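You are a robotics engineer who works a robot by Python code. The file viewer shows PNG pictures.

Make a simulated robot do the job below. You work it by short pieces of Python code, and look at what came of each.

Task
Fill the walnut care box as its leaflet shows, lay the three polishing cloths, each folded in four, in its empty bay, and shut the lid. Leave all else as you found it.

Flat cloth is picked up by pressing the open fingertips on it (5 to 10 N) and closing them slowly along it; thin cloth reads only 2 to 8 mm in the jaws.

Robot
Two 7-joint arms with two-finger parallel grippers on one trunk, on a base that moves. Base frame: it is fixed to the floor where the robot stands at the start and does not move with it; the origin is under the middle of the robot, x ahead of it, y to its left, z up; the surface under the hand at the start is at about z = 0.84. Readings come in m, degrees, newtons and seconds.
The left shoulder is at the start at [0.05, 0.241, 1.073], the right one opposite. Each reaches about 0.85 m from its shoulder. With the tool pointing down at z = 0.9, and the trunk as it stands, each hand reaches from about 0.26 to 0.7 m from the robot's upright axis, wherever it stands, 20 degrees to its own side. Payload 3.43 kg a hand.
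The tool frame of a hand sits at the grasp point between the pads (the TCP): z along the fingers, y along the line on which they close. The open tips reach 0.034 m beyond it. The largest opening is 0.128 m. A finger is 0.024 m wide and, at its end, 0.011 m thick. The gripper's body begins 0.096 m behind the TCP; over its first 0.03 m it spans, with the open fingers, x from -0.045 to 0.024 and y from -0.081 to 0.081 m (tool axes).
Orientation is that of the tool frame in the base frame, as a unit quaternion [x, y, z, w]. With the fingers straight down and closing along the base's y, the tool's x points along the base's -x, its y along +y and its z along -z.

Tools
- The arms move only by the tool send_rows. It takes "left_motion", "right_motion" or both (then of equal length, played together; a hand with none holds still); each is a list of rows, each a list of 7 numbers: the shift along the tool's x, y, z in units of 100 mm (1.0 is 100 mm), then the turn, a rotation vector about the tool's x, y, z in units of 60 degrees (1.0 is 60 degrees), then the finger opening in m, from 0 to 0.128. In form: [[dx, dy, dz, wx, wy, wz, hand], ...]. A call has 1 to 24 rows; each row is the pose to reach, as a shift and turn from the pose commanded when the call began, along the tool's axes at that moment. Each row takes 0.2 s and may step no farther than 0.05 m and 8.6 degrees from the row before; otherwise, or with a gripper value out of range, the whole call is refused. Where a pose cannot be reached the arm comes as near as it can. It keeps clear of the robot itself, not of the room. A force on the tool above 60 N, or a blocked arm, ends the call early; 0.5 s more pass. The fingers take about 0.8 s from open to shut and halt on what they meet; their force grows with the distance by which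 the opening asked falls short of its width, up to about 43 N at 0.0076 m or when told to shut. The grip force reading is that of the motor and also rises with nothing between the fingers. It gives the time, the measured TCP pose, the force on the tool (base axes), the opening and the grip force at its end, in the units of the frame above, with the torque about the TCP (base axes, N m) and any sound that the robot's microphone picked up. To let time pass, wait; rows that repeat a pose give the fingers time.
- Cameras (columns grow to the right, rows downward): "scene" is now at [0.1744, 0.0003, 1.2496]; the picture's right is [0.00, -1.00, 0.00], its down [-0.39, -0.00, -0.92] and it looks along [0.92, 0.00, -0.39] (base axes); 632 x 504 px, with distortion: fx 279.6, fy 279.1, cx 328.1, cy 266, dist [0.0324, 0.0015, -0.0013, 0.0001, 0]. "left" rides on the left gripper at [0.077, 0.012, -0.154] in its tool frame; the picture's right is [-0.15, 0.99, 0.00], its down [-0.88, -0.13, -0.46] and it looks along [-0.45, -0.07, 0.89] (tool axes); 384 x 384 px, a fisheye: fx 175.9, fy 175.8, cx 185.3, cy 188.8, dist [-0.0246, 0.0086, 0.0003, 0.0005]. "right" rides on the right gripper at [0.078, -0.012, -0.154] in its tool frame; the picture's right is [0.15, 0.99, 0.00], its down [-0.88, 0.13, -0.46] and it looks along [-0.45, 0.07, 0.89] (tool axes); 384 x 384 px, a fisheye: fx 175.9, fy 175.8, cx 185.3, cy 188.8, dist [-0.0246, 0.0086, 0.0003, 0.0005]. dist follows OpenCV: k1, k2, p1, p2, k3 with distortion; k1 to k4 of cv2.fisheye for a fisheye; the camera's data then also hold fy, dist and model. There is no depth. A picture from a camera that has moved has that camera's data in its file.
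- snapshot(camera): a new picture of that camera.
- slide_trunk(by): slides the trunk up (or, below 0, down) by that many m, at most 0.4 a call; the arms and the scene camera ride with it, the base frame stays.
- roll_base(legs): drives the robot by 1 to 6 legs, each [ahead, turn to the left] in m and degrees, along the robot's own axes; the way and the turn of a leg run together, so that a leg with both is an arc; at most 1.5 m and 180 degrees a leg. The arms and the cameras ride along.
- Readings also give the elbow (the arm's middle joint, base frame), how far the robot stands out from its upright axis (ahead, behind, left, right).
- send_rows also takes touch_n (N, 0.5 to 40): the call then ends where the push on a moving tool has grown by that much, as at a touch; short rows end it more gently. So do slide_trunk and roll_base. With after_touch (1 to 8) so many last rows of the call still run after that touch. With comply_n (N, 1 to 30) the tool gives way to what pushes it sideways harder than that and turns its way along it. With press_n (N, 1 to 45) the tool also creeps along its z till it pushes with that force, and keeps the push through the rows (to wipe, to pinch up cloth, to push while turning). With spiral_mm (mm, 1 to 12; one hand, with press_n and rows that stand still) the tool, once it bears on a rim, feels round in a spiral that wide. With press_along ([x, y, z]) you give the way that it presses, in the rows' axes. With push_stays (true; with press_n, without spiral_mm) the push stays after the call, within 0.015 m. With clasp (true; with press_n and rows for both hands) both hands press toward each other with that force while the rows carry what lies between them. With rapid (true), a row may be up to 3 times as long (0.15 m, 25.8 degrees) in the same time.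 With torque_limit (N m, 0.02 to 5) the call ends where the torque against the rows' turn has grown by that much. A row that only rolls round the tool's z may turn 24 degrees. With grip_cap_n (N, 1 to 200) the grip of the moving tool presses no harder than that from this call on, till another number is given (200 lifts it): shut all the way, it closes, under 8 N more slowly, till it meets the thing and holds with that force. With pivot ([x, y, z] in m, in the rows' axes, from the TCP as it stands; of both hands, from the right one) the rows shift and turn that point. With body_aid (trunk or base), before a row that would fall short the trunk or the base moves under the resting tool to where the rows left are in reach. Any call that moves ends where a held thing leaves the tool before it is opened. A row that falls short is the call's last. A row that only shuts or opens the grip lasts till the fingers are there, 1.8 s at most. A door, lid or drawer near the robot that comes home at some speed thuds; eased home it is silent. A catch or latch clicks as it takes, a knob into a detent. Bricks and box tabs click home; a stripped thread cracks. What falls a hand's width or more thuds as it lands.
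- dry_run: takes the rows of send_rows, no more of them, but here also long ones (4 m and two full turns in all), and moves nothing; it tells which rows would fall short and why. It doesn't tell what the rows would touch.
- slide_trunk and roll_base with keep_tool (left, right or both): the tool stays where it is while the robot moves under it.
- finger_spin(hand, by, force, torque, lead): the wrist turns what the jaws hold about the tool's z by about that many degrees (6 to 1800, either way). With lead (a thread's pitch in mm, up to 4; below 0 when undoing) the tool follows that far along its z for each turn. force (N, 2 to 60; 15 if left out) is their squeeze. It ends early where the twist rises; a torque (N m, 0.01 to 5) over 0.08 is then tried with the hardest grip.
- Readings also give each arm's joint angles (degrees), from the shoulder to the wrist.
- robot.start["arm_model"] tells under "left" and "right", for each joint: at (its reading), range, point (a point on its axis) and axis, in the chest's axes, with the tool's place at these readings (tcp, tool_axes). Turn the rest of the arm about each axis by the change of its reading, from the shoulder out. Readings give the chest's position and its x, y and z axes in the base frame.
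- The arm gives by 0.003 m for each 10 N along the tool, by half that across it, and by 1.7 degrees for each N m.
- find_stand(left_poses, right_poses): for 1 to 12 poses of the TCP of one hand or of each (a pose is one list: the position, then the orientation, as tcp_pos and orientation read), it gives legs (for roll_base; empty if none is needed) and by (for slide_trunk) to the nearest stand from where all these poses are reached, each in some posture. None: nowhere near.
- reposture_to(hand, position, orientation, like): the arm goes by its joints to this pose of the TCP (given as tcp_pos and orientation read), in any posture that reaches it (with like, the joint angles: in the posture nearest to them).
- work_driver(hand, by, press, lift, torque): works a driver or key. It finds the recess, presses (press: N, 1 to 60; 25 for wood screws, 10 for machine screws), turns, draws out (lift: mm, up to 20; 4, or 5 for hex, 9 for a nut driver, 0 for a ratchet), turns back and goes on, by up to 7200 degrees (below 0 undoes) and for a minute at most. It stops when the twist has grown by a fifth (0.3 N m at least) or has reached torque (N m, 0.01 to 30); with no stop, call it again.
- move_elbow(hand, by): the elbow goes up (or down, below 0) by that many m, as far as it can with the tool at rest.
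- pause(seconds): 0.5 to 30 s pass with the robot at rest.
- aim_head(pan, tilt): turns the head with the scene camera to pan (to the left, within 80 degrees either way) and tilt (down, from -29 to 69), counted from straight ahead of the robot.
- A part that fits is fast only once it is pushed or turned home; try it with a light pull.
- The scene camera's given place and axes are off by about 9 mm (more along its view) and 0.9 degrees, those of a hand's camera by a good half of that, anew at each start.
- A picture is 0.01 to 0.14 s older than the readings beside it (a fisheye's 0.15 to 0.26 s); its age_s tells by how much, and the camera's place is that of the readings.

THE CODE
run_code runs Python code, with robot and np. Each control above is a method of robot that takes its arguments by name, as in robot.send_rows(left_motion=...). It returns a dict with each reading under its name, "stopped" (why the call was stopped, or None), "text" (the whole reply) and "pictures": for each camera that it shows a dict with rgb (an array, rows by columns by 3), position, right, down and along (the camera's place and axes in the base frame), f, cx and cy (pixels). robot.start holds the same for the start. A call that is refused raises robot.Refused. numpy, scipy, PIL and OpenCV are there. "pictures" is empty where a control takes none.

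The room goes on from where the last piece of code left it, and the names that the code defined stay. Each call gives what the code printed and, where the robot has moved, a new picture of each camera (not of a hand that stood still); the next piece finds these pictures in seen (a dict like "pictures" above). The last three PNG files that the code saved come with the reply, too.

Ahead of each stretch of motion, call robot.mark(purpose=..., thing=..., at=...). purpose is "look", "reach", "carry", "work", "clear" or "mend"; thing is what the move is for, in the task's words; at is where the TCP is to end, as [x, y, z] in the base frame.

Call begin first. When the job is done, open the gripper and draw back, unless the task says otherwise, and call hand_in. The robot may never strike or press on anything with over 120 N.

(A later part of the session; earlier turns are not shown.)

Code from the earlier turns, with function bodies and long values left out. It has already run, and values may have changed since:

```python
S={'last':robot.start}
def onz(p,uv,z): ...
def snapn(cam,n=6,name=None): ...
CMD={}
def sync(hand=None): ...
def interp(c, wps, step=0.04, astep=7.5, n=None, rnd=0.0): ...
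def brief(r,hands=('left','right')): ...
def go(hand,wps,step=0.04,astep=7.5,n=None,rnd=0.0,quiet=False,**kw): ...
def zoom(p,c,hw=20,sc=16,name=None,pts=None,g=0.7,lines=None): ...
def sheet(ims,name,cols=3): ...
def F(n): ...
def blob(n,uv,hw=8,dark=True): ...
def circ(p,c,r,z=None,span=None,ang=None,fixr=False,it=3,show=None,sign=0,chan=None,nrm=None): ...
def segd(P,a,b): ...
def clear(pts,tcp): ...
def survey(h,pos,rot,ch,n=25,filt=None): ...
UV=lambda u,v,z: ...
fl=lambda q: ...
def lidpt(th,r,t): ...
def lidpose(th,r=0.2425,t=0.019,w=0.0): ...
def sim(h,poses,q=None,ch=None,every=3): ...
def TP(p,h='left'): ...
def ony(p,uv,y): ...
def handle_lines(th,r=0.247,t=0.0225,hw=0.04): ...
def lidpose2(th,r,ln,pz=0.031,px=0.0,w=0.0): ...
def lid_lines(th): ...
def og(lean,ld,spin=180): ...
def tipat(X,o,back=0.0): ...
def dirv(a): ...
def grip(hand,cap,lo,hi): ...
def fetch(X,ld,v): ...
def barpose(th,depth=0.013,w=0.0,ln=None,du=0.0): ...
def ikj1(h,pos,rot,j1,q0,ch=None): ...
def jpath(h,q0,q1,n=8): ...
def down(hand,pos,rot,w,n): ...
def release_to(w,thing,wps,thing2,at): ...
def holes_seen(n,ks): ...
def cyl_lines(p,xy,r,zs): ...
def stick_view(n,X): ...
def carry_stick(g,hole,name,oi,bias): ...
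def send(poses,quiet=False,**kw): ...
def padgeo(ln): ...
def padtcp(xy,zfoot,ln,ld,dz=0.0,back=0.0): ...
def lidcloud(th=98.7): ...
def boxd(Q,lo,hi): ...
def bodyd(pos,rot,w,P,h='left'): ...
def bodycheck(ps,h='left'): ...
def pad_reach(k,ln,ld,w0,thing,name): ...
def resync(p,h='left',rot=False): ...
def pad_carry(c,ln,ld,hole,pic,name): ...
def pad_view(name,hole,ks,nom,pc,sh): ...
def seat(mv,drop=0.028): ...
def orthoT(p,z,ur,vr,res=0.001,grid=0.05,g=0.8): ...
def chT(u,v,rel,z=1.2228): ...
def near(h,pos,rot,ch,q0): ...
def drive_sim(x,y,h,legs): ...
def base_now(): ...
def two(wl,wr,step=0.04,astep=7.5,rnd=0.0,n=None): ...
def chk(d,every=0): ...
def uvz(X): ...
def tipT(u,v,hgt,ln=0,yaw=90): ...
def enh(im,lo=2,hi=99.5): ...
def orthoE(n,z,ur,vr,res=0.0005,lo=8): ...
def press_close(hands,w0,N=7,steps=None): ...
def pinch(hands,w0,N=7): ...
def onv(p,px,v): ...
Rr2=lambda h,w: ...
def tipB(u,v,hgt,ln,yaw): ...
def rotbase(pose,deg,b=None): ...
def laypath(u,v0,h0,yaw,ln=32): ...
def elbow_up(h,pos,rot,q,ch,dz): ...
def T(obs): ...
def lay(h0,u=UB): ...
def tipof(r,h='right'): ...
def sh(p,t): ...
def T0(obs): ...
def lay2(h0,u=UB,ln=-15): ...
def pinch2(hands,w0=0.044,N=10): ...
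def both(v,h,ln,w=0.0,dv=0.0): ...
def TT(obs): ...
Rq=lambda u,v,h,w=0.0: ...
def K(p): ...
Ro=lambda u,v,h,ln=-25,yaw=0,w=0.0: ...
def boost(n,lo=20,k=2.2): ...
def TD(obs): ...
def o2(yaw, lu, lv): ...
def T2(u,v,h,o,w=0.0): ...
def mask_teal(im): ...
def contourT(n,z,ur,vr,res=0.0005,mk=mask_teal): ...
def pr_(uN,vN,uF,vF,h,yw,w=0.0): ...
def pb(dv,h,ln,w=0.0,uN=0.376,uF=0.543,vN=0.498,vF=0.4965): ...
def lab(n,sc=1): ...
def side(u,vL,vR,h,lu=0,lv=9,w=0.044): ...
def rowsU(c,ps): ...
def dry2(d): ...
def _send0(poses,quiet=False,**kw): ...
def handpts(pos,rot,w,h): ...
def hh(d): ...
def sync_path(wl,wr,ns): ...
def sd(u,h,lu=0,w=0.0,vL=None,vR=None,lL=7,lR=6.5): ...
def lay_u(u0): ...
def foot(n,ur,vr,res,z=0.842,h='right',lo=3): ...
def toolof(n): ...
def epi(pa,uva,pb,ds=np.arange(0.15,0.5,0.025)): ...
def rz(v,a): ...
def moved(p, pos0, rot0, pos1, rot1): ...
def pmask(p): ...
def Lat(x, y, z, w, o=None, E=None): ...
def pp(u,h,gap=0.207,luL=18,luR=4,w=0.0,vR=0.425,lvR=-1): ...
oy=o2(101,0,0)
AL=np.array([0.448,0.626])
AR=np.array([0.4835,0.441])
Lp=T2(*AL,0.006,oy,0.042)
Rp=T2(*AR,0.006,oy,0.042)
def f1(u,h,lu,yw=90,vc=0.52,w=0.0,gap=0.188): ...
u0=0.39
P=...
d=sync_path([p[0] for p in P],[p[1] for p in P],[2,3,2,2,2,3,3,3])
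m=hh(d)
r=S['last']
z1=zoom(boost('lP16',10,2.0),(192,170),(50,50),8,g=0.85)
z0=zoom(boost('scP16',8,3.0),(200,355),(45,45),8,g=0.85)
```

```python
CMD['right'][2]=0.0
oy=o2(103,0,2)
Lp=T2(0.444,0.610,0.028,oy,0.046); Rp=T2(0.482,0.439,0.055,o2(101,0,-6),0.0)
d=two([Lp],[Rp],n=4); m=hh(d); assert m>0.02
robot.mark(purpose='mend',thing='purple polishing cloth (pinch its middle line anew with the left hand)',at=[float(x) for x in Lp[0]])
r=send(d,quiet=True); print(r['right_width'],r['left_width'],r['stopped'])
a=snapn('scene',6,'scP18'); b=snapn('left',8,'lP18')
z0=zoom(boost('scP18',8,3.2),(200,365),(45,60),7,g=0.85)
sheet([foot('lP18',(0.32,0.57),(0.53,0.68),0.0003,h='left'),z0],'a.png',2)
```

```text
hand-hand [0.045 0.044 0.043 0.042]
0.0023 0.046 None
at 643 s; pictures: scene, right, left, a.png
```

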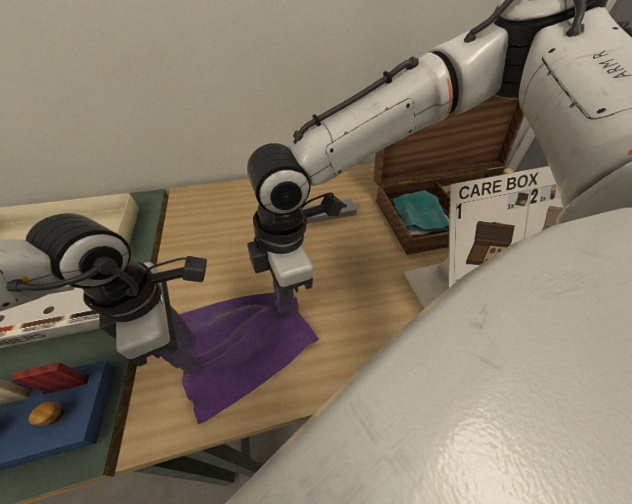

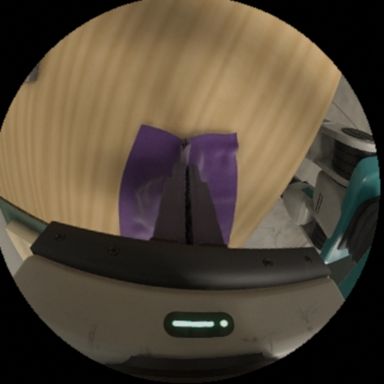

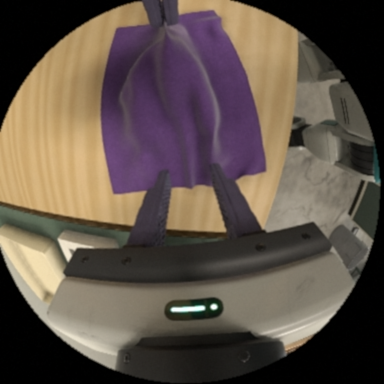

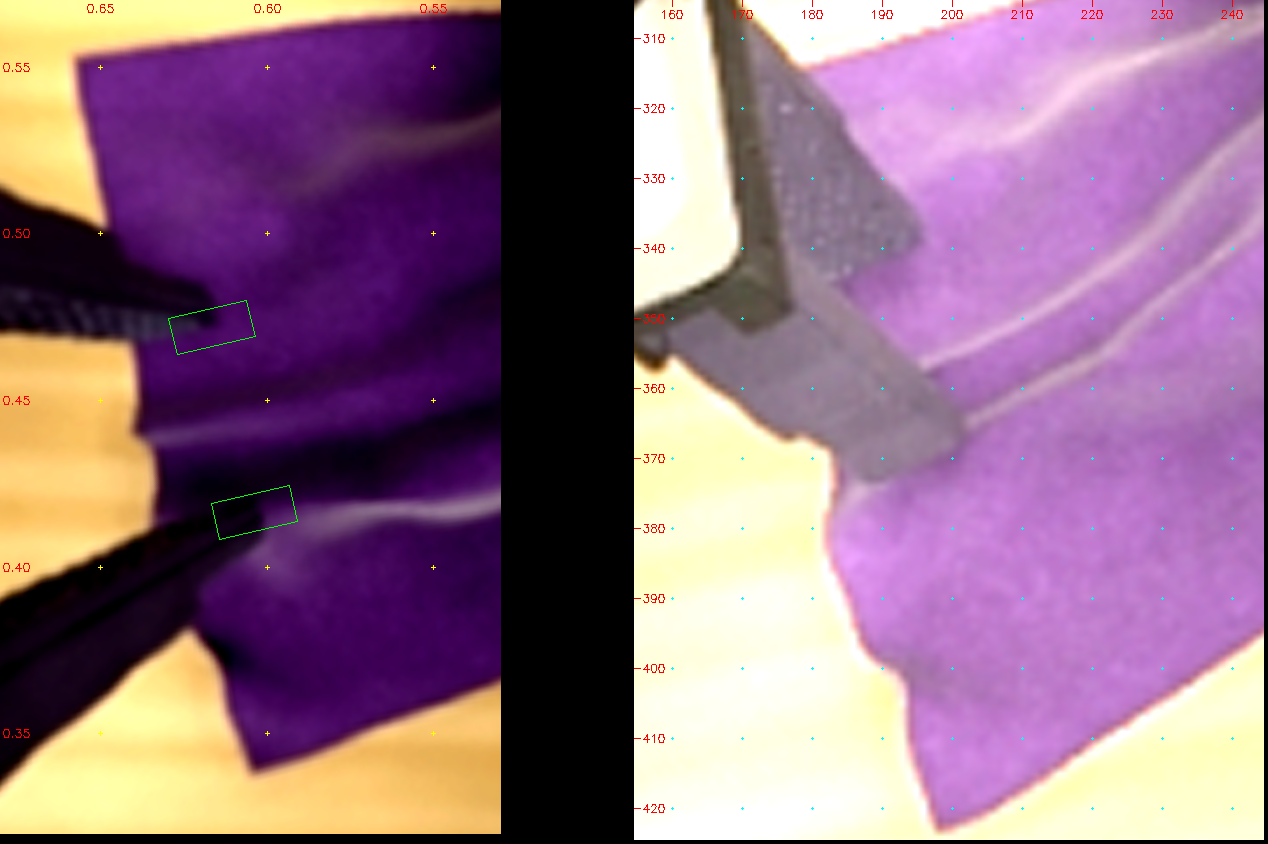

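```python
Lp=T2(0.443,0.611,0.006,o2(103,0,1),0.046)
robot.mark(purpose='reach',thing='purple polishing cloth (pinch its middle line)',at=[float(x) for x in Lp[0]])
r=go('left',[Lp],n=2,quiet=True)
r=pinch2(['left'],w0=0.046,N=8); brief(r)
a=snapn('scene',6,'scP19'); b=snapn('left',8,'lP19')
z1=zoom(boost('lP19',10,2.0),(192,170),(50,50),7,g=0.85); z0=zoom(boost('scP19',8,3.0),(205,360),(45,50),7,g=0.85); sheet([z0,z1,orthoE('lP19',0.842,(0.30,0.64),(0.40,0.70),0.0005,lo=3)],'a.png',3)
```

```text
pinched [('left', 0.8753, 8.7, 0.0023, 39.0)] 648.6
t 648.6 stopped None
left [0.5417, 0.5277, 0.8753] [0.728, -0.685, 0.006, 0.005] F [0.3, 1.2, 8.7] T [-0.18, -0.25, 0.05] w 0.0023 g 39.0 q [90.4, 1.7, -113.6, 78.2, -84.0, 66.3, -31.7] elb [0.367, 0.747, 1.226]
right [0.5482, 0.3479, 0.9329] [0.715, -0.697, -0.028, -0.045] F [-1.4, -0.9, -0.8] T [0.19, -0.11, -0.03] w 0.0023 g 22.6 q [104.6, 52.3, -120.4, 120.9, 87.0, -63.3, -4.2] elb [0.5081, 0.045, 1.274]
at 649 s; pictures: scene, left
```

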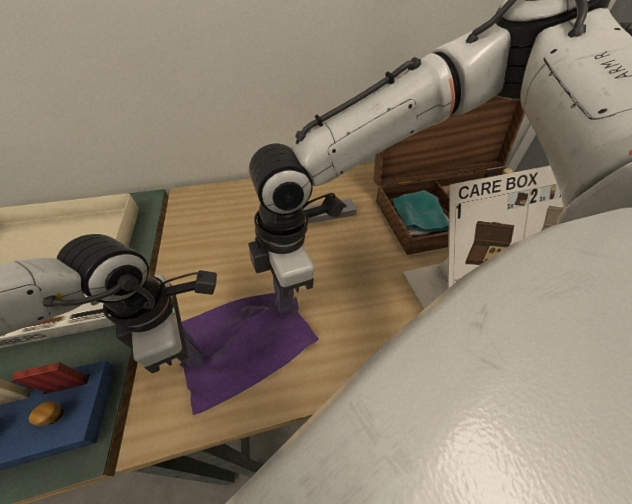

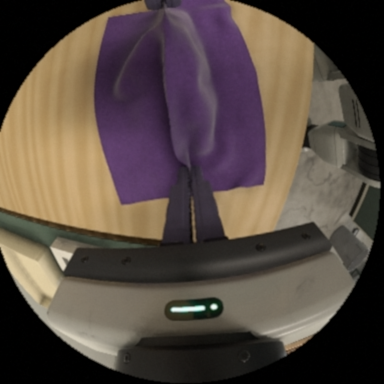

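```python
for uv in [(121,204),(264,184)]: print(uvz(np.ravel(onz(F('lP19'),uv,0.842))))
print(uvz(tipof(S['last'],'left')))
sheet([z1,orthoE('lP19',0.842,(0.30,0.64),(0.40,0.70),0.0005,lo=3)],'c.png',2)
```

```text
[0.5308 0.6578 0.842 ]
[0.3528 0.6126 0.842 ]
[0.4452 0.6109 0.8413]
at 649 s; pictures: c.png
```

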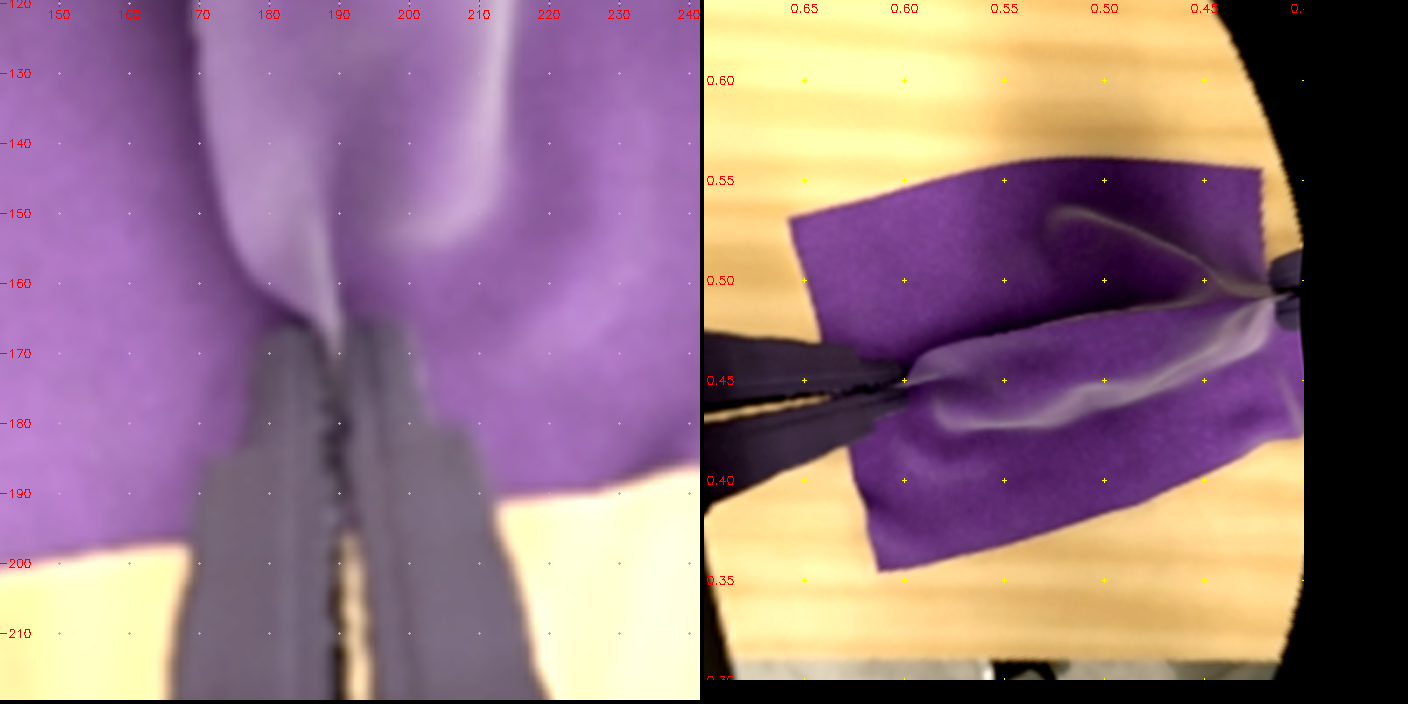

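```python
CMD['right'][2]=0.0
def f1(u,h,lu,yw=90,vc=0.52,w=0.0,gap=0.185):
    e=np.array([np.cos(np.radians(yw)),np.sin(np.radians(yw))])*gap/2
    return T2(u+e[0],vc+e[1],h,o2(yw,lu,2),w),T2(u-e[0],vc-e[1],h,o2(yw,lu,-3),w)
u0=0.39
P=[f1(0.463,0.062,0,102,0.527),f1(0.455,0.115,0,99,0.526),f1(0.42,0.138,-5,93,0.522),f1(u0,0.125,-12),f1(u0+0.008,0.104,-15),f1(u0+0.04,0.064,-14),f1(u0+0.078,0.033,-12),f1(u0+0.115,0.016,-9)]
d=sync_path([p[0] for p in P],[p[1] for p in P],[3,3,2,2,2,3,3,3]); m=hh(d); dry2(d); assert m>0.025
robot.mark(purpose='work',thing='purple polishing cloth (first fold)',at=[float(x) for x in P[-1][1][0]])
r=send(d); 
a=snapn('scene',4,'scP20'); b=snapn('left',4,'lP20'); c=snapn('right',4,'rP20')
sheet([orthoE(n,0.843,(0.33,0.58),(0.37,0.68),0.0005,lo=3) for n in ['scP20','lP20','rP20']],'c.png')
```

```text
hand-hand [0.04  0.043 0.046 0.046 0.046 0.046 0.046 0.046 0.046 0.046 0.046 0.046
 0.046 0.046 0.046 0.046 0.046 0.046 0.046 0.046 0.046]
every row is in reach
t 653.4 stopped None
left [0.6042, 0.5195, 0.8867] [-0.642, 0.762, 0.048, -0.063] F [-0.6, -0.2, -0.4] T [-0.06, -0.33, 0.11] w 0.0023 g 38.9 q [83.4, -16.1, -108.4, 34.7, -74.9, 83.0, -70.5] elb [0.38, 0.651, 1.192]
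right [0.5746, 0.3341, 0.8929] [-0.642, 0.762, 0.076, -0.032] F [-1.5, 0.8, -1.0] T [-0.17, -0.2, 0.03] w 0.0023 g 22.9 q [98.1, 49.4, -120.6, 104.9, 99.3, -63.5, -10.1] elb [0.518, 0.059, 1.252]
  > left joints allow a turn about the tool's z of: [100.0, -200.0]
  > right joints allow a turn about the tool's z of: [190.0, -160.0]
at 653 s; pictures: scene, right, left, c.png
```

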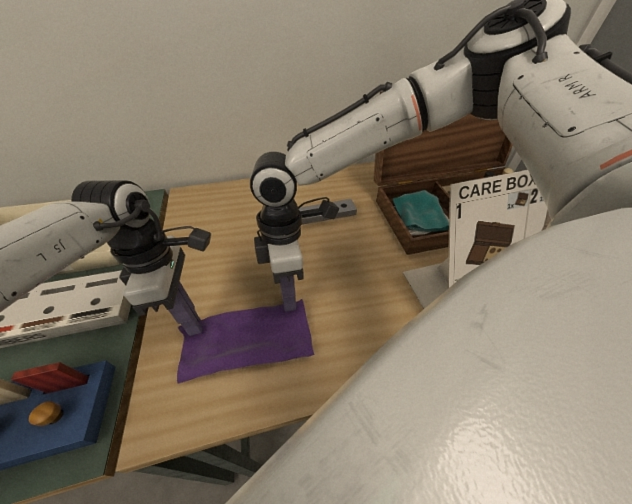

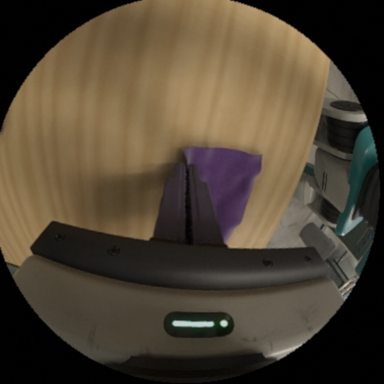

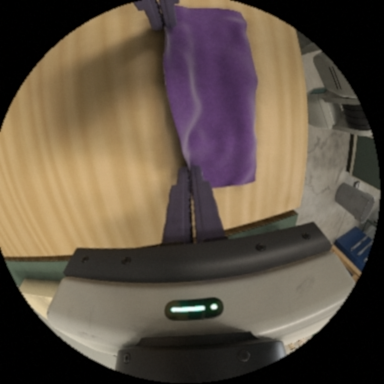

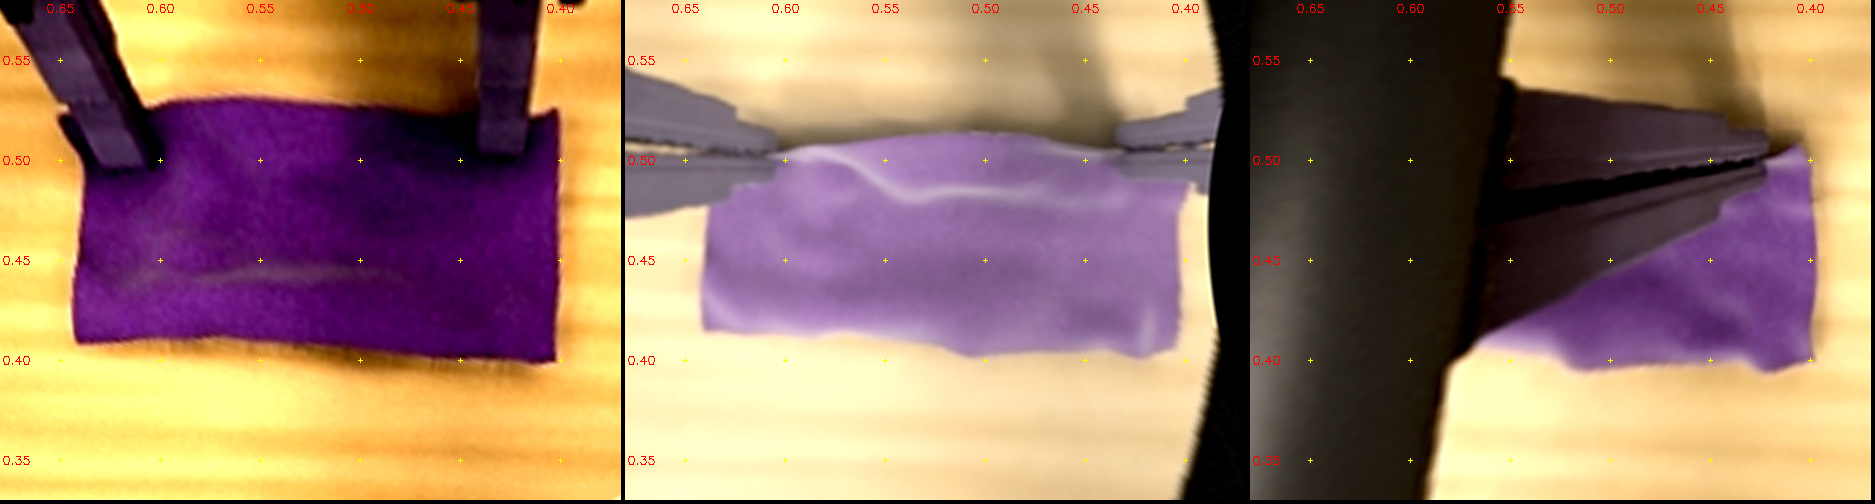

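```python
ue=u0+0.115
P=[f1(ue,0.016,-9,w=0.014),f1(ue,0.016,-9,w=0.016),f1(ue+0.005,0.022,-8,w=0.016),f1(ue+0.011,0.045,-4,w=0.016)]
d={'left':[p[0] for p in P],'right':[p[1] for p in P]}
VM=0.521
def fb(v,h,lv=0,w=0.0,uN=0.43,uF=0.515,lN=7,lF=7):
    return T2(uN,v,h,o2(0,lN,lv),w),T2(uF,v,h,o2(180,-lF,lv),w)
Lp,Rp=fb(VM,0.04,w=0.044,uN=0.428,uF=0.518)
wl=[T2(0.47,0.625,0.08,o2(70,3,3),0.03),T2(0.41,0.59,0.085,o2(30,7,2),0.044),T2(0.405,0.54,0.06,o2(4,7,0),0.044),Lp]
wr=[T2(0.54,0.425,0.08,o2(110,-4,-3),0.03),T2(0.555,0.46,0.085,o2(150,-7,-2),0.044),T2(0.54,0.51,0.06,o2(176,-7,0),0.044),Rp]
cl,cr=d['left'][-1],d['right'][-1]
for a_,b_,n in zip(wl,wr,[3,5,4,2]):
    d['left']+=interp(cl,[a_],n=n); d['right']+=interp(cr,[b_],n=n); cl,cr=a_,b_
m=hh(d); chk(d); dry2(d); assert m>0.025
robot.mark(purpose='reach',thing='purple polishing cloth (let go, then to the middle of the strip)',at=[float(x) for x in Rp[0]])
r=send(d)
a=snapn('scene',6,'scP21'); b=snapn('left',6,'lP21'); c=snapn('right',6,'rP21')
sheet([orthoE(n,0.843,(0.35,0.58),(0.37,0.68),0.0005,lo=3) for n in ['scP21','lP21','rP21']],'c.png')
```

```text
hand-hand [0.046 0.046 0.046 0.046 0.06  0.087 0.113 0.097 0.09  0.093 0.091 0.094
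 0.082 0.076 0.08  0.077 0.054 0.032]
left min clearance [0.599 0.382 0.365] max err 0.0001 end q [  94.   -5. -109.   90.  -92.   67. -114.]
body: lid 0.489 leaflet 0.296
right min clearance [0.149 0.13  0.26 ] max err 0.0 end q [  95.   32. -112.   90.  102.  -71.  -96.]
body: lid 0.302 leaflet 0.154
every row is in reach
t 657.8 stopped None
left [0.506, 0.4416, 0.9145] [0.084, 0.995, -0.006, 0.059] F [-0.4, 0.4, -1.2] T [-0.1, -0.31, -0.04] w 0.0445 g 0.1 q [94.4, -5.1, -109.5, 89.6, -91.8, 67.1, -114.5] elb [0.376, 0.711, 1.249]
right [0.6026, 0.4258, 0.9168] [0.994, -0.085, -0.062, -0.004] F [-1.0, 1.0, -0.6] T [-0.15, -0.07, 0.09] w 0.0441 g 0.0 q [94.7, 32.2, -111.5, 90.0, 101.6, -71.8, -95.9] elb [0.546, 0.15, 1.247]
  > left joints allow a turn about the tool's z of: [50.0, -290.0]
  > right joints allow a turn about the tool's z of: [280.0, -70.0]
at 658 s; pictures: scene, right, left, c.png
```

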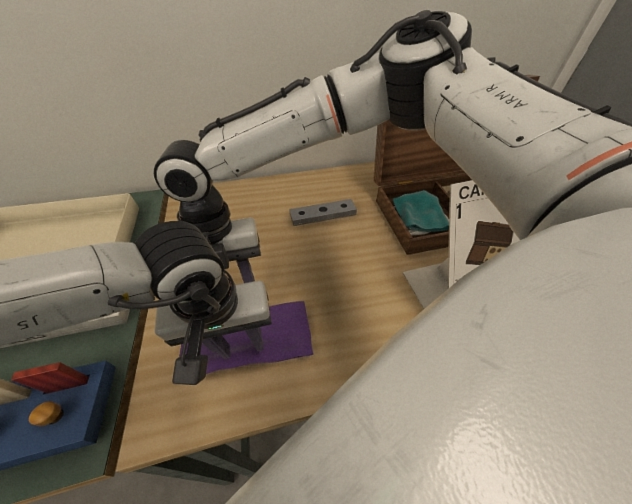

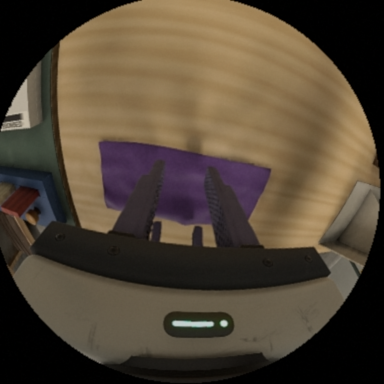

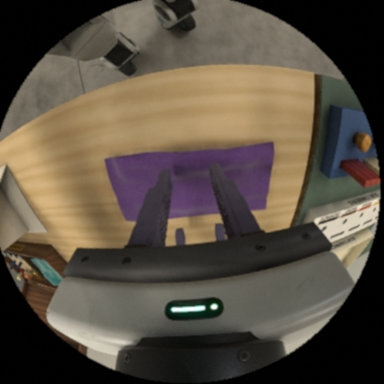

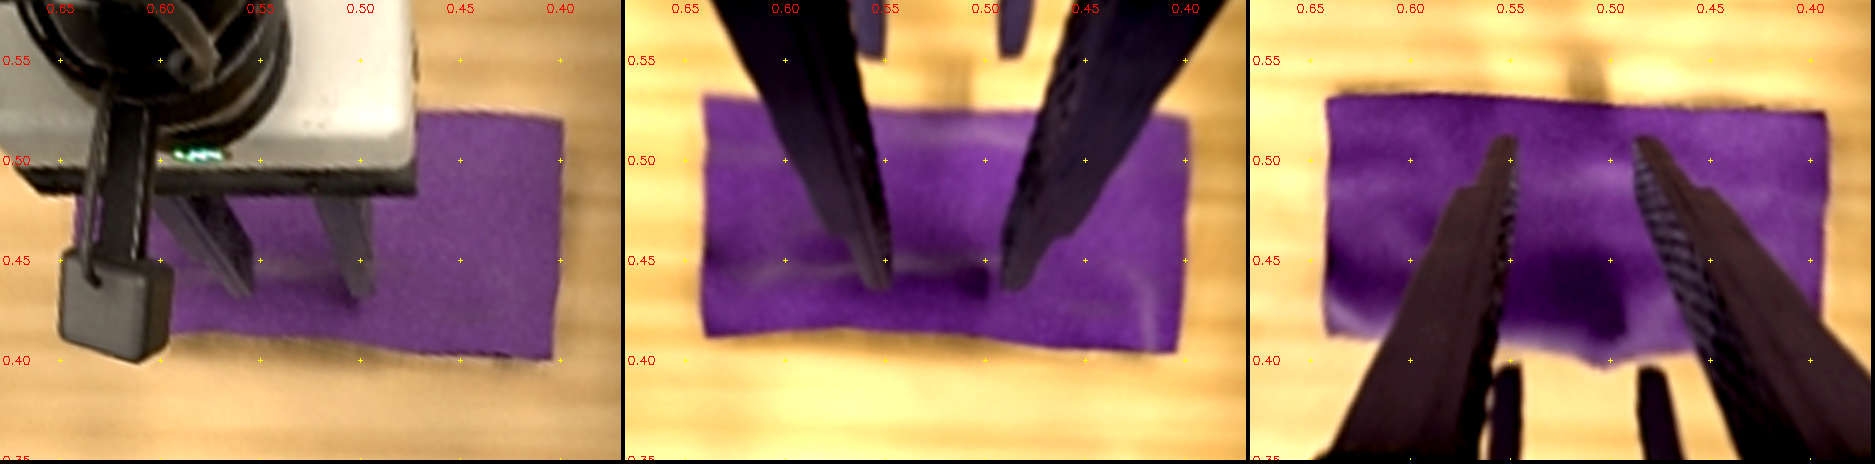

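```python
UN,UF=0.436,0.522
Lp=T2(UN,0.521,0.009,o2(-1,6.5,0),0.044); Rp=T2(UF,0.519,0.009,o2(179,-7,0),0.044)
d=two([Lp],[Rp],n=2); assert hh(d)>0.02
robot.mark(purpose='reach',thing='purple polishing cloth (pinch across the middle of the strip)',at=[float(x) for x in Rp[0]])
r=send(d,quiet=True)
r=pinch2(['left','right'],w0=0.044,N=9); brief(r)
a=snapn('scene',6,'scP22'); b=snapn('left',6,'lP22'); c=snapn('right',6,'rP22')
z1=zoom(boost('lP22',10,2.0),(190,180),(95,50),5,g=0.85); z2=zoom(boost('rP22',10,2.4),(188,185),(95,50),5,g=0.85); sheet([z1,z2],'a.png',2)
sheet([orthoE(n,0.843,(0.35,0.58),(0.37,0.68),0.0005,lo=3) for n in ['scP22','lP22','rP22']],'c.png')
```

```text
hand-hand [0.03  0.027]
pinched [('left', 0.8773, 8.9, 0.0046, 8.3), ('right', 0.8755, 8.5, 0.0042, 7.7)] 667.5
t 667.5 stopped None
left [0.5155, 0.4397, 0.8773] [0.092, 0.994, -0.007, 0.058] F [-1.2, 1.8, 8.9] T [-0.25, -0.29, -0.07] w 0.0046 g 8.3 q [89.8, -7.0, -112.3, 84.2, -94.0, 64.4, -117.6] elb [0.378, 0.701, 1.224]
right [0.6047, 0.4252, 0.8755] [0.994, -0.092, -0.059, -0.009] F [-1.8, 2.0, 8.5] T [-0.09, -0.21, 0.13] w 0.0042 g 7.7 q [89.5, 31.5, -112.0, 87.4, 98.1, -68.0, -96.1] elb [0.547, 0.154, 1.222]
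at 668 s; pictures: scene, right, left, a.png, c.png
```

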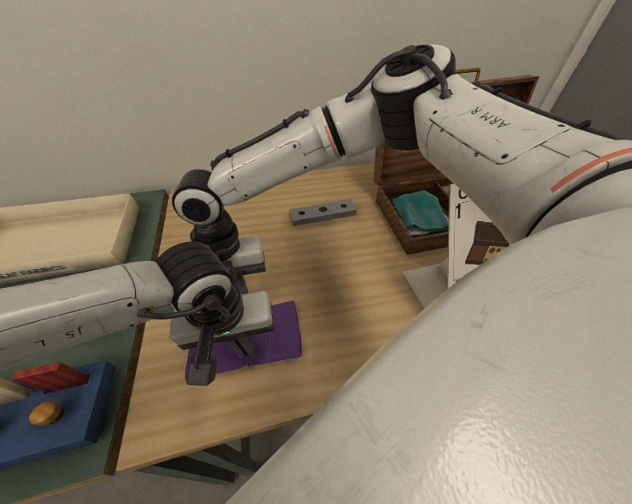

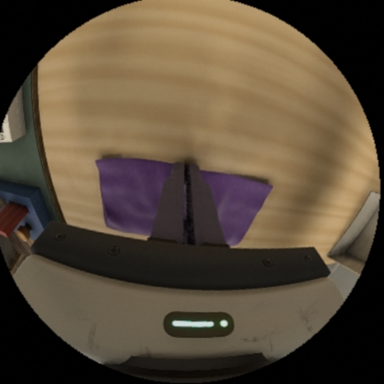

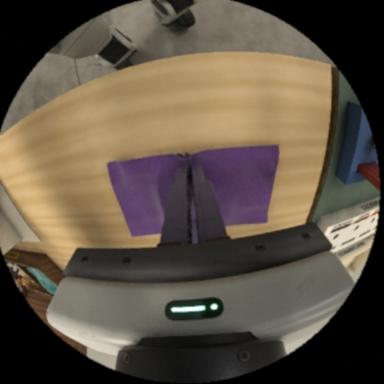

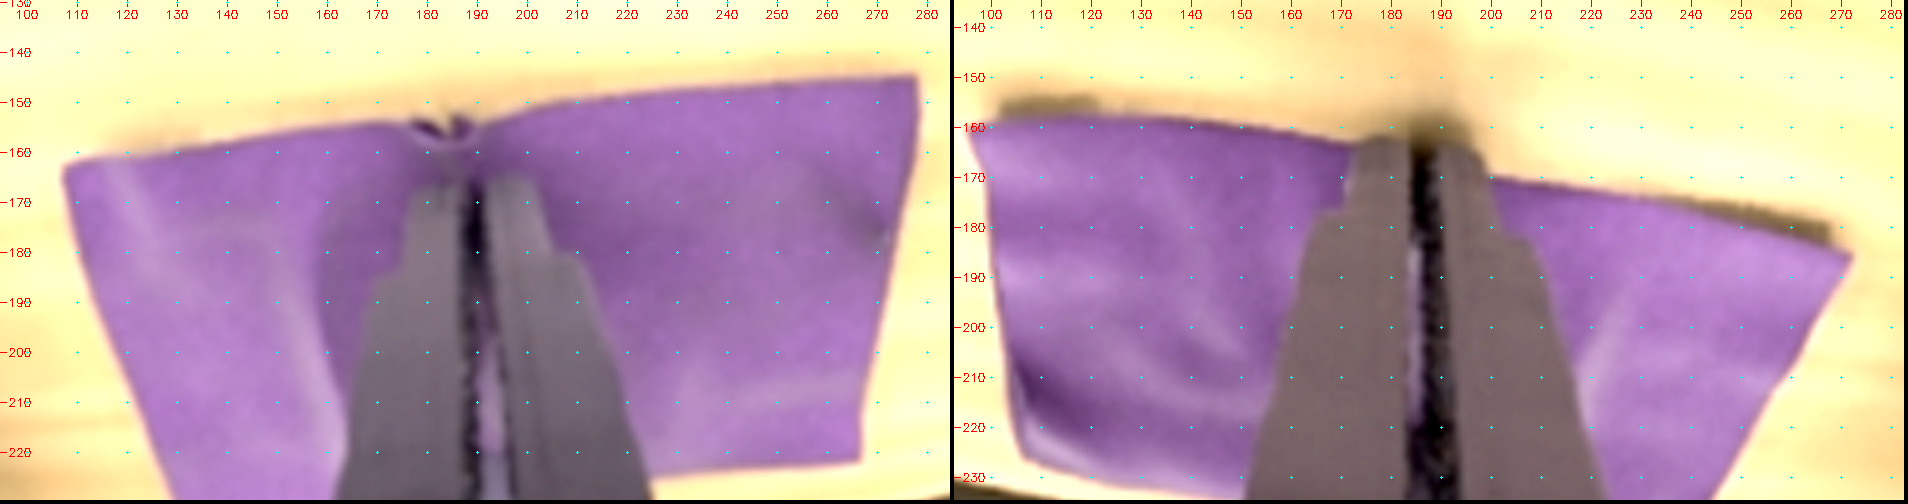

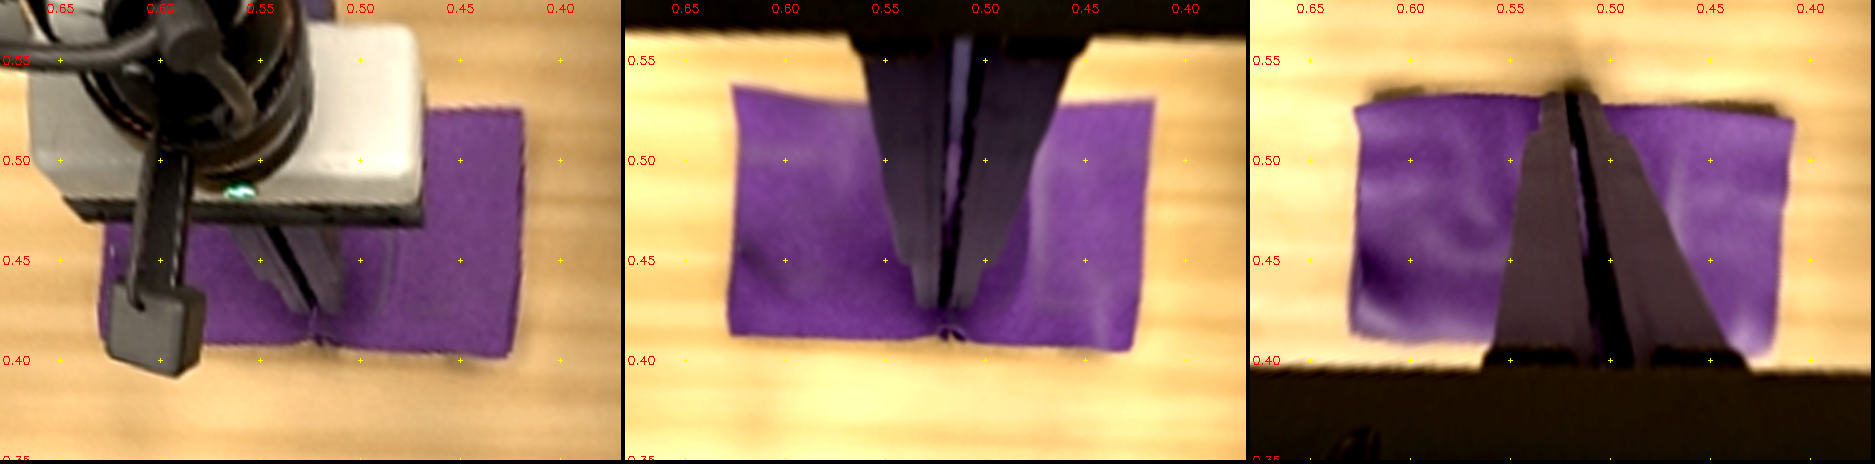

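```python
r=S['last']; tL=uvz(tipof(r,'left')); tR=uvz(tipof(r,'right')); print(tL,tR)
UN,UF=0.437,0.521
def fb(v,h,lv=0,w=0.0,uN=None,uF=None,lN=6.5,lF=7):
    return T2(UN if uN is None else uN,v+0.001,h,o2(-1,lN,lv),w),T2(UF if uF is None else uF,v-0.001,h,o2(179,-lF,lv),w)
robot.mark(purpose='work',thing='purple polishing cloth (second fold: lift by the middle)',at=[float(x) for x in fb(0.52,0.125)[1][0]])
P=[fb(0.52,0.003),fb(0.52,0.005),fb(0.52,0.007)]
r=send({'left':[p[0] for p in P],'right':[p[1] for p in P]},quiet=True); print(r['left_width'],r['left_finger_force'],r['right_width'],r['right_finger_force'],r['stopped'])
assert r['left_width']>0.001 and r['right_width']>0.001
Lp,Rp=fb(0.52,0.125); d=two([Lp],[Rp],step=0.022); assert hh(d)>0.02
r=send(d)
a=snapn('scene',3,'scP23'); b=snapn('left',3,'lP23'); c=snapn('right',3,'rP23')
z1=zoom(boost('lP23',12,2.0),(188,165),(50,40),7,g=1.0); z2=zoom(boost('rP23',12,2.4),(188,165),(50,40),7,g=1.0); sheet([z1,z2],'a.png',2)
```

```text
[0.438  0.5201 0.8435] [0.5204 0.5213 0.8417]
0.0038 5.5 0.0042 6.8 None
hand-hand [0.026 0.026 0.025 0.025 0.025 0.025]
t 670.4 stopped None
left [0.5149, 0.4411, 0.9955] [0.092, 0.994, -0.005, 0.055] F [-2.4, 0.6, -1.2] T [-0.15, -0.55, -0.02] w 0.0027 g 42.9 q [101.2, -3.7, -101.6, 88.9, -83.9, 75.0, -119.4] elb [0.37, 0.716, 1.288]
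right [0.6048, 0.4235, 0.9996] [0.994, -0.093, -0.06, -0.005] F [-1.3, 0.6, -0.9] T [-0.09, -0.12, 0.06] w 0.0042 g 8.3 q [101.4, 34.7, -105.7, 92.1, 106.1, -81.2, -94.7] elb [0.541, 0.136, 1.28]
  > left joints allow a turn about the tool's z of: [50.0, -300.0]
  > right joints allow a turn about the tool's z of: [280.0, -80.0]
at 672 s; pictures: scene, right, left, a.png
```

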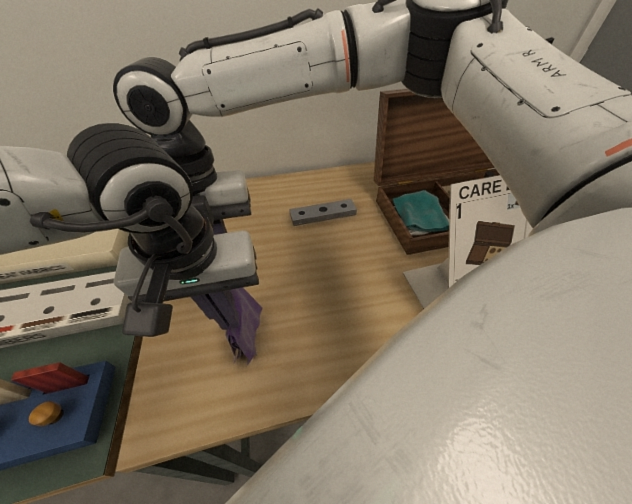

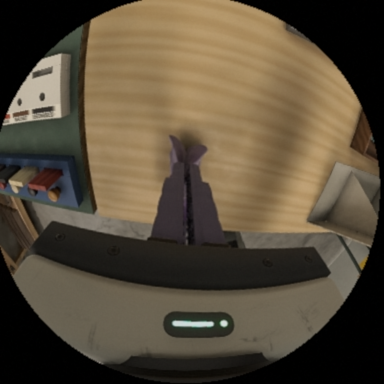

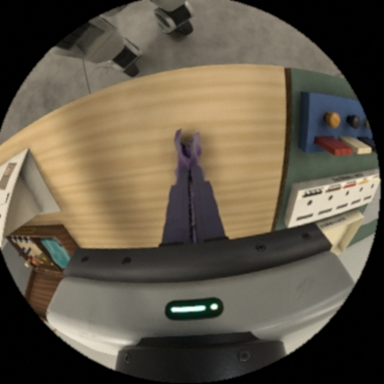

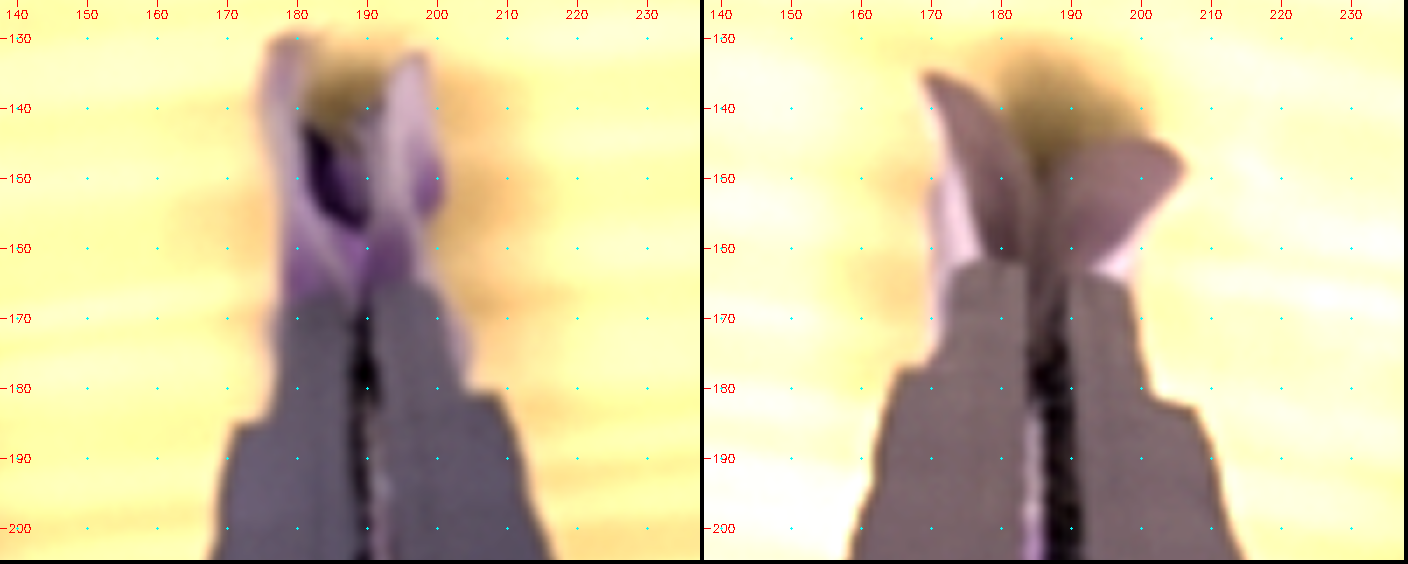

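```python
v0=0.525
P=[fb(v0,0.125,-15),fb(v0-0.012,0.102,-18),fb(v0-0.045,0.064,-16),fb(v0-0.082,0.035,-13),fb(v0-0.115,0.018,-10)]
d=sync_path([p[0] for p in P],[p[1] for p in P],[3,2,3,3,3]); assert hh(d)>0.018; chk(d); dry2(d)
robot.mark(purpose='work',thing='purple polishing cloth (second fold: lay the doubled strip down)',at=[float(x) for x in P[-1][1][0]])
r=send(d)
a=snapn('scene',4,'scP24'); b=snapn('left',4,'lP24'); c=snapn('right',4,'rP24')
sheet([orthoE(n,0.846,(0.37,0.57),(0.36,0.57),0.0004,lo=3) for n in ['scP24','lP24','rP24']],'c.png')
```

```text
hand-hand [0.025 0.024 0.024 0.023 0.023 0.023 0.023 0.023 0.024 0.024 0.024 0.024
 0.024 0.024]
left min clearance [0.567 0.27  0.251] max err 0.0642 end q [  63.  -21.  -87.   72. -126.  102. -114.]
body: lid 0.423 leaflet 0.154
right min clearance [0.127 0.092 0.213] max err 0.0 end q [  91.   61. -111.  109.   93.  -62. -104.]
body: lid 0.307 leaflet 0.157
left hand would fall short: row 6, 7, 8, 9, 10, 11, 12, 13, 14 (row 6: the arm would meet the robot's body; short by 0.017 m and 1.0 degrees; no clear posture reaches the last pose from here; it does with the tool turned by [-29.0, 6.0, -3.0] degrees about the base axes; with body_aid the robot looks for a place from which the rows are in reach)
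t 674.4 stopped None
left [0.5118, 0.4234, 0.9755] [0.092, 0.982, 0.15, 0.067] F [0.3, -1.7, -0.6] T [0.19, -0.35, -0.01] w 0.0027 g 42.9 q [87.8, -17.7, -94.2, 78.5, -104.4, 99.9, -115.3] elb [0.383, 0.642, 1.22]
right [0.5999, 0.3958, 0.9626] [0.983, -0.093, -0.048, -0.154] F [-0.7, 1.2, -0.6] T [-0.01, 0.18, 0.04] w 0.0042 g 7.3 q [95.7, 52.5, -105.7, 106.0, 100.2, -62.2, -99.3] elb [0.512, 0.046, 1.247]
  > left hand out of reach, approached as far as the arm can: row 6 (row 6: the arm would meet the robot's body; short by 0.017 m and 1.0 degrees)
  > left joints allow a turn about the tool's z of: [10.0, -80.0]
  > right joints allow a turn about the tool's z of: [280.0, -70.0]
at 675 s; pictures: scene, right, left, c.png
```

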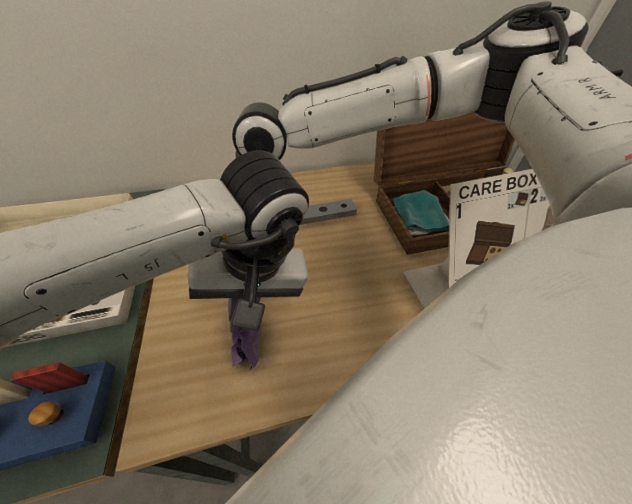

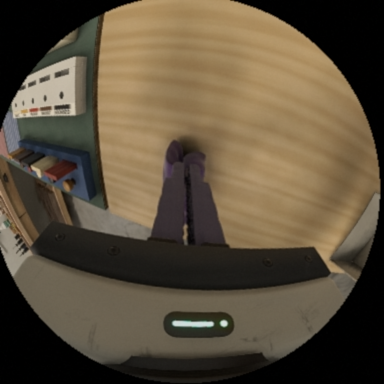

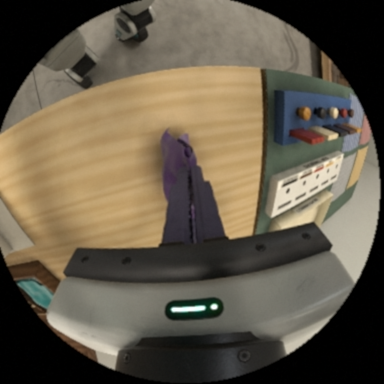

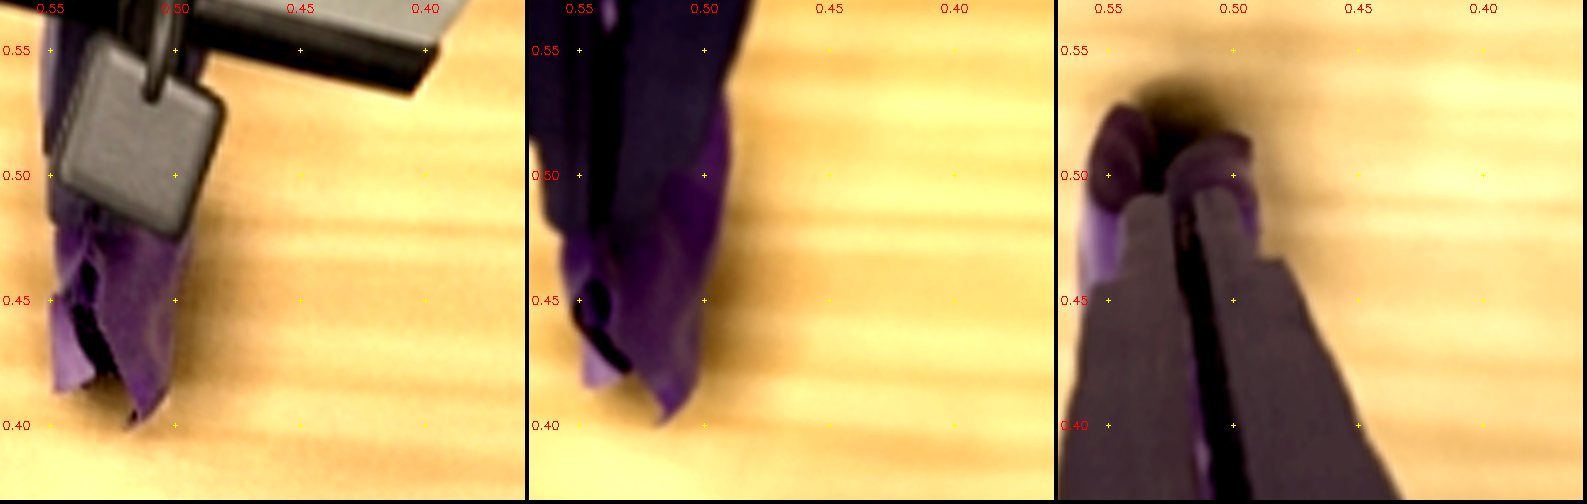

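```python
def dry2(d):
    n=len(next(iter(d.values()))); idx=np.unique(np.linspace(0,n-1,min(n,24)).astype(int))
    t=robot.dry_run(**{h+'_motion':[rowsU(CMD[h],ps)[i] for i in idx] for h,ps in d.items()})['text']; print(t); return t.strip()=='every row is in reach'
sync(); CMD['left'][2]=CMD['right'][2]=0.0
print(uvz(tipof(S['last'],'left')),uvz(tipof(S['last'],'right')))
for v0 in (0.60,0.62):
    P=[fb(0.535,0.128,-15),fb(v0-0.02,0.136,-14),fb(v0,0.127,-16),fb(v0-0.012,0.102,-18),fb(v0-0.045,0.064,-16),fb(v0-0.082,0.035,-12),fb(v0-0.115,0.018,-8)]
    d=sync_path([p[0] for p in P],[p[1] for p in P],[2,2,2,2,3,3,3]); hh(d); chk(d); dry2(d)
```

```text
[0.4369 0.514  0.9433] [0.5207 0.5013 0.9304]
hand-hand [0.024 0.024 0.024 0.024 0.024 0.023 0.023 0.023 0.023 0.023 0.023 0.024
 0.024 0.024 0.024 0.024 0.025]
left min clearance [0.601 0.306 0.305] max err 0.0 end q [  77.  -15.  -98.   78. -110.   88. -116.]
body: lid 0.466 leaflet 0.235
right min clearance [0.127 0.123 0.295] max err 0.0001 end q [  91.   45. -111.  100.   96.  -63.  -98.]
body: lid 0.374 leaflet 0.236
every row is in reach
hand-hand [0.024 0.024 0.024 0.024 0.024 0.023 0.023 0.023 0.023 0.023 0.023 0.024
 0.024 0.024 0.024 0.024 0.025]
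left min clearance [0.617 0.325 0.324] max err 0.0 end q [  77.  -12.  -97.   80. -111.   87. -117.]
body: lid 0.478 leaflet 0.254
right min clearance [0.13  0.129 0.307] max err 0.0001 end q [  91.   42. -111.   97.   97.  -63.  -97.]
body: lid 0.387 leaflet 0.241
every row is in reach
at 675 s; pictures: scene
```

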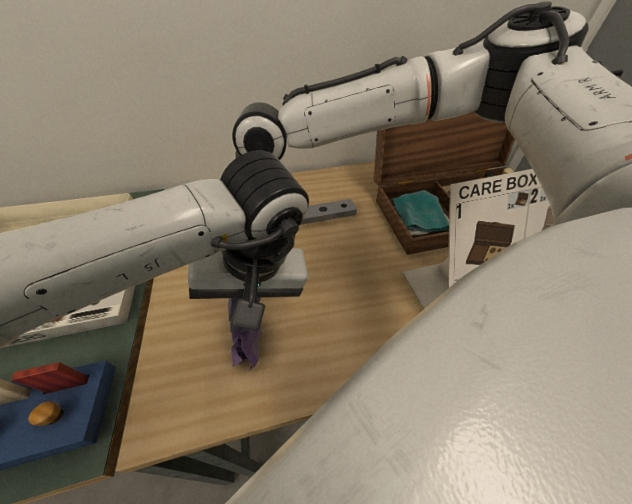

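```python
v0=0.615
P=[fb(0.53,0.13,-15),fb(v0-0.025,0.137,-14),fb(v0,0.127,-16),fb(v0-0.012,0.102,-18),fb(v0-0.045,0.064,-16),fb(v0-0.082,0.035,-12),fb(v0-0.115,0.018,-9)]
d=sync_path([p[0] for p in P],[p[1] for p in P],[2,3,3,2,3,3,3]); assert hh(d)>0.018 and dry2(d)
robot.mark(purpose='mend',thing='purple polishing cloth (second fold: lay it down where both arms reach)',at=[float(x) for x in P[-1][1][0]])
r=send(d)
a=snapn('scene',4,'scP25'); b=snapn('left',4,'lP25'); c=snapn('right',4,'rP25')
sheet([orthoE(n,0.846,(0.37,0.57),(0.45,0.66),0.0004,lo=3) for n in ['scP25','lP25','rP25']],'c.png')
```

```text
hand-hand [0.024 0.024 0.024 0.024 0.024 0.024 0.023 0.023 0.023 0.023 0.023 0.023
 0.023 0.024 0.024 0.024 0.024 0.024 0.024]
every row is in reach
t 678.9 stopped None
left [0.5108, 0.4155, 0.8925] [0.093, 0.991, 0.074, 0.062] F [0.7, 0.5, 1.6] T [-0.08, 0.07, -0.04] w 0.0027 g 42.8 q [77.9, -13.5, -98.3, 78.9, -110.4, 87.9, -116.3] elb [0.376, 0.663, 1.167]
right [0.6012, 0.3981, 0.8923] [0.991, -0.092, -0.054, -0.082] F [-0.3, 1.1, -0.5] T [-0.12, 0.15, 0.06] w 0.0042 g 7.8 q [90.8, 43.5, -110.8, 98.2, 96.2, -61.9, -97.6] elb [0.532, 0.091, 1.228]
  > left joints allow a turn about the tool's z of: [50.0, -180.0]
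  > right joints allow a turn about the tool's z of: [280.0, -70.0]
at 679 s; pictures: scene, right, left, c.png
```

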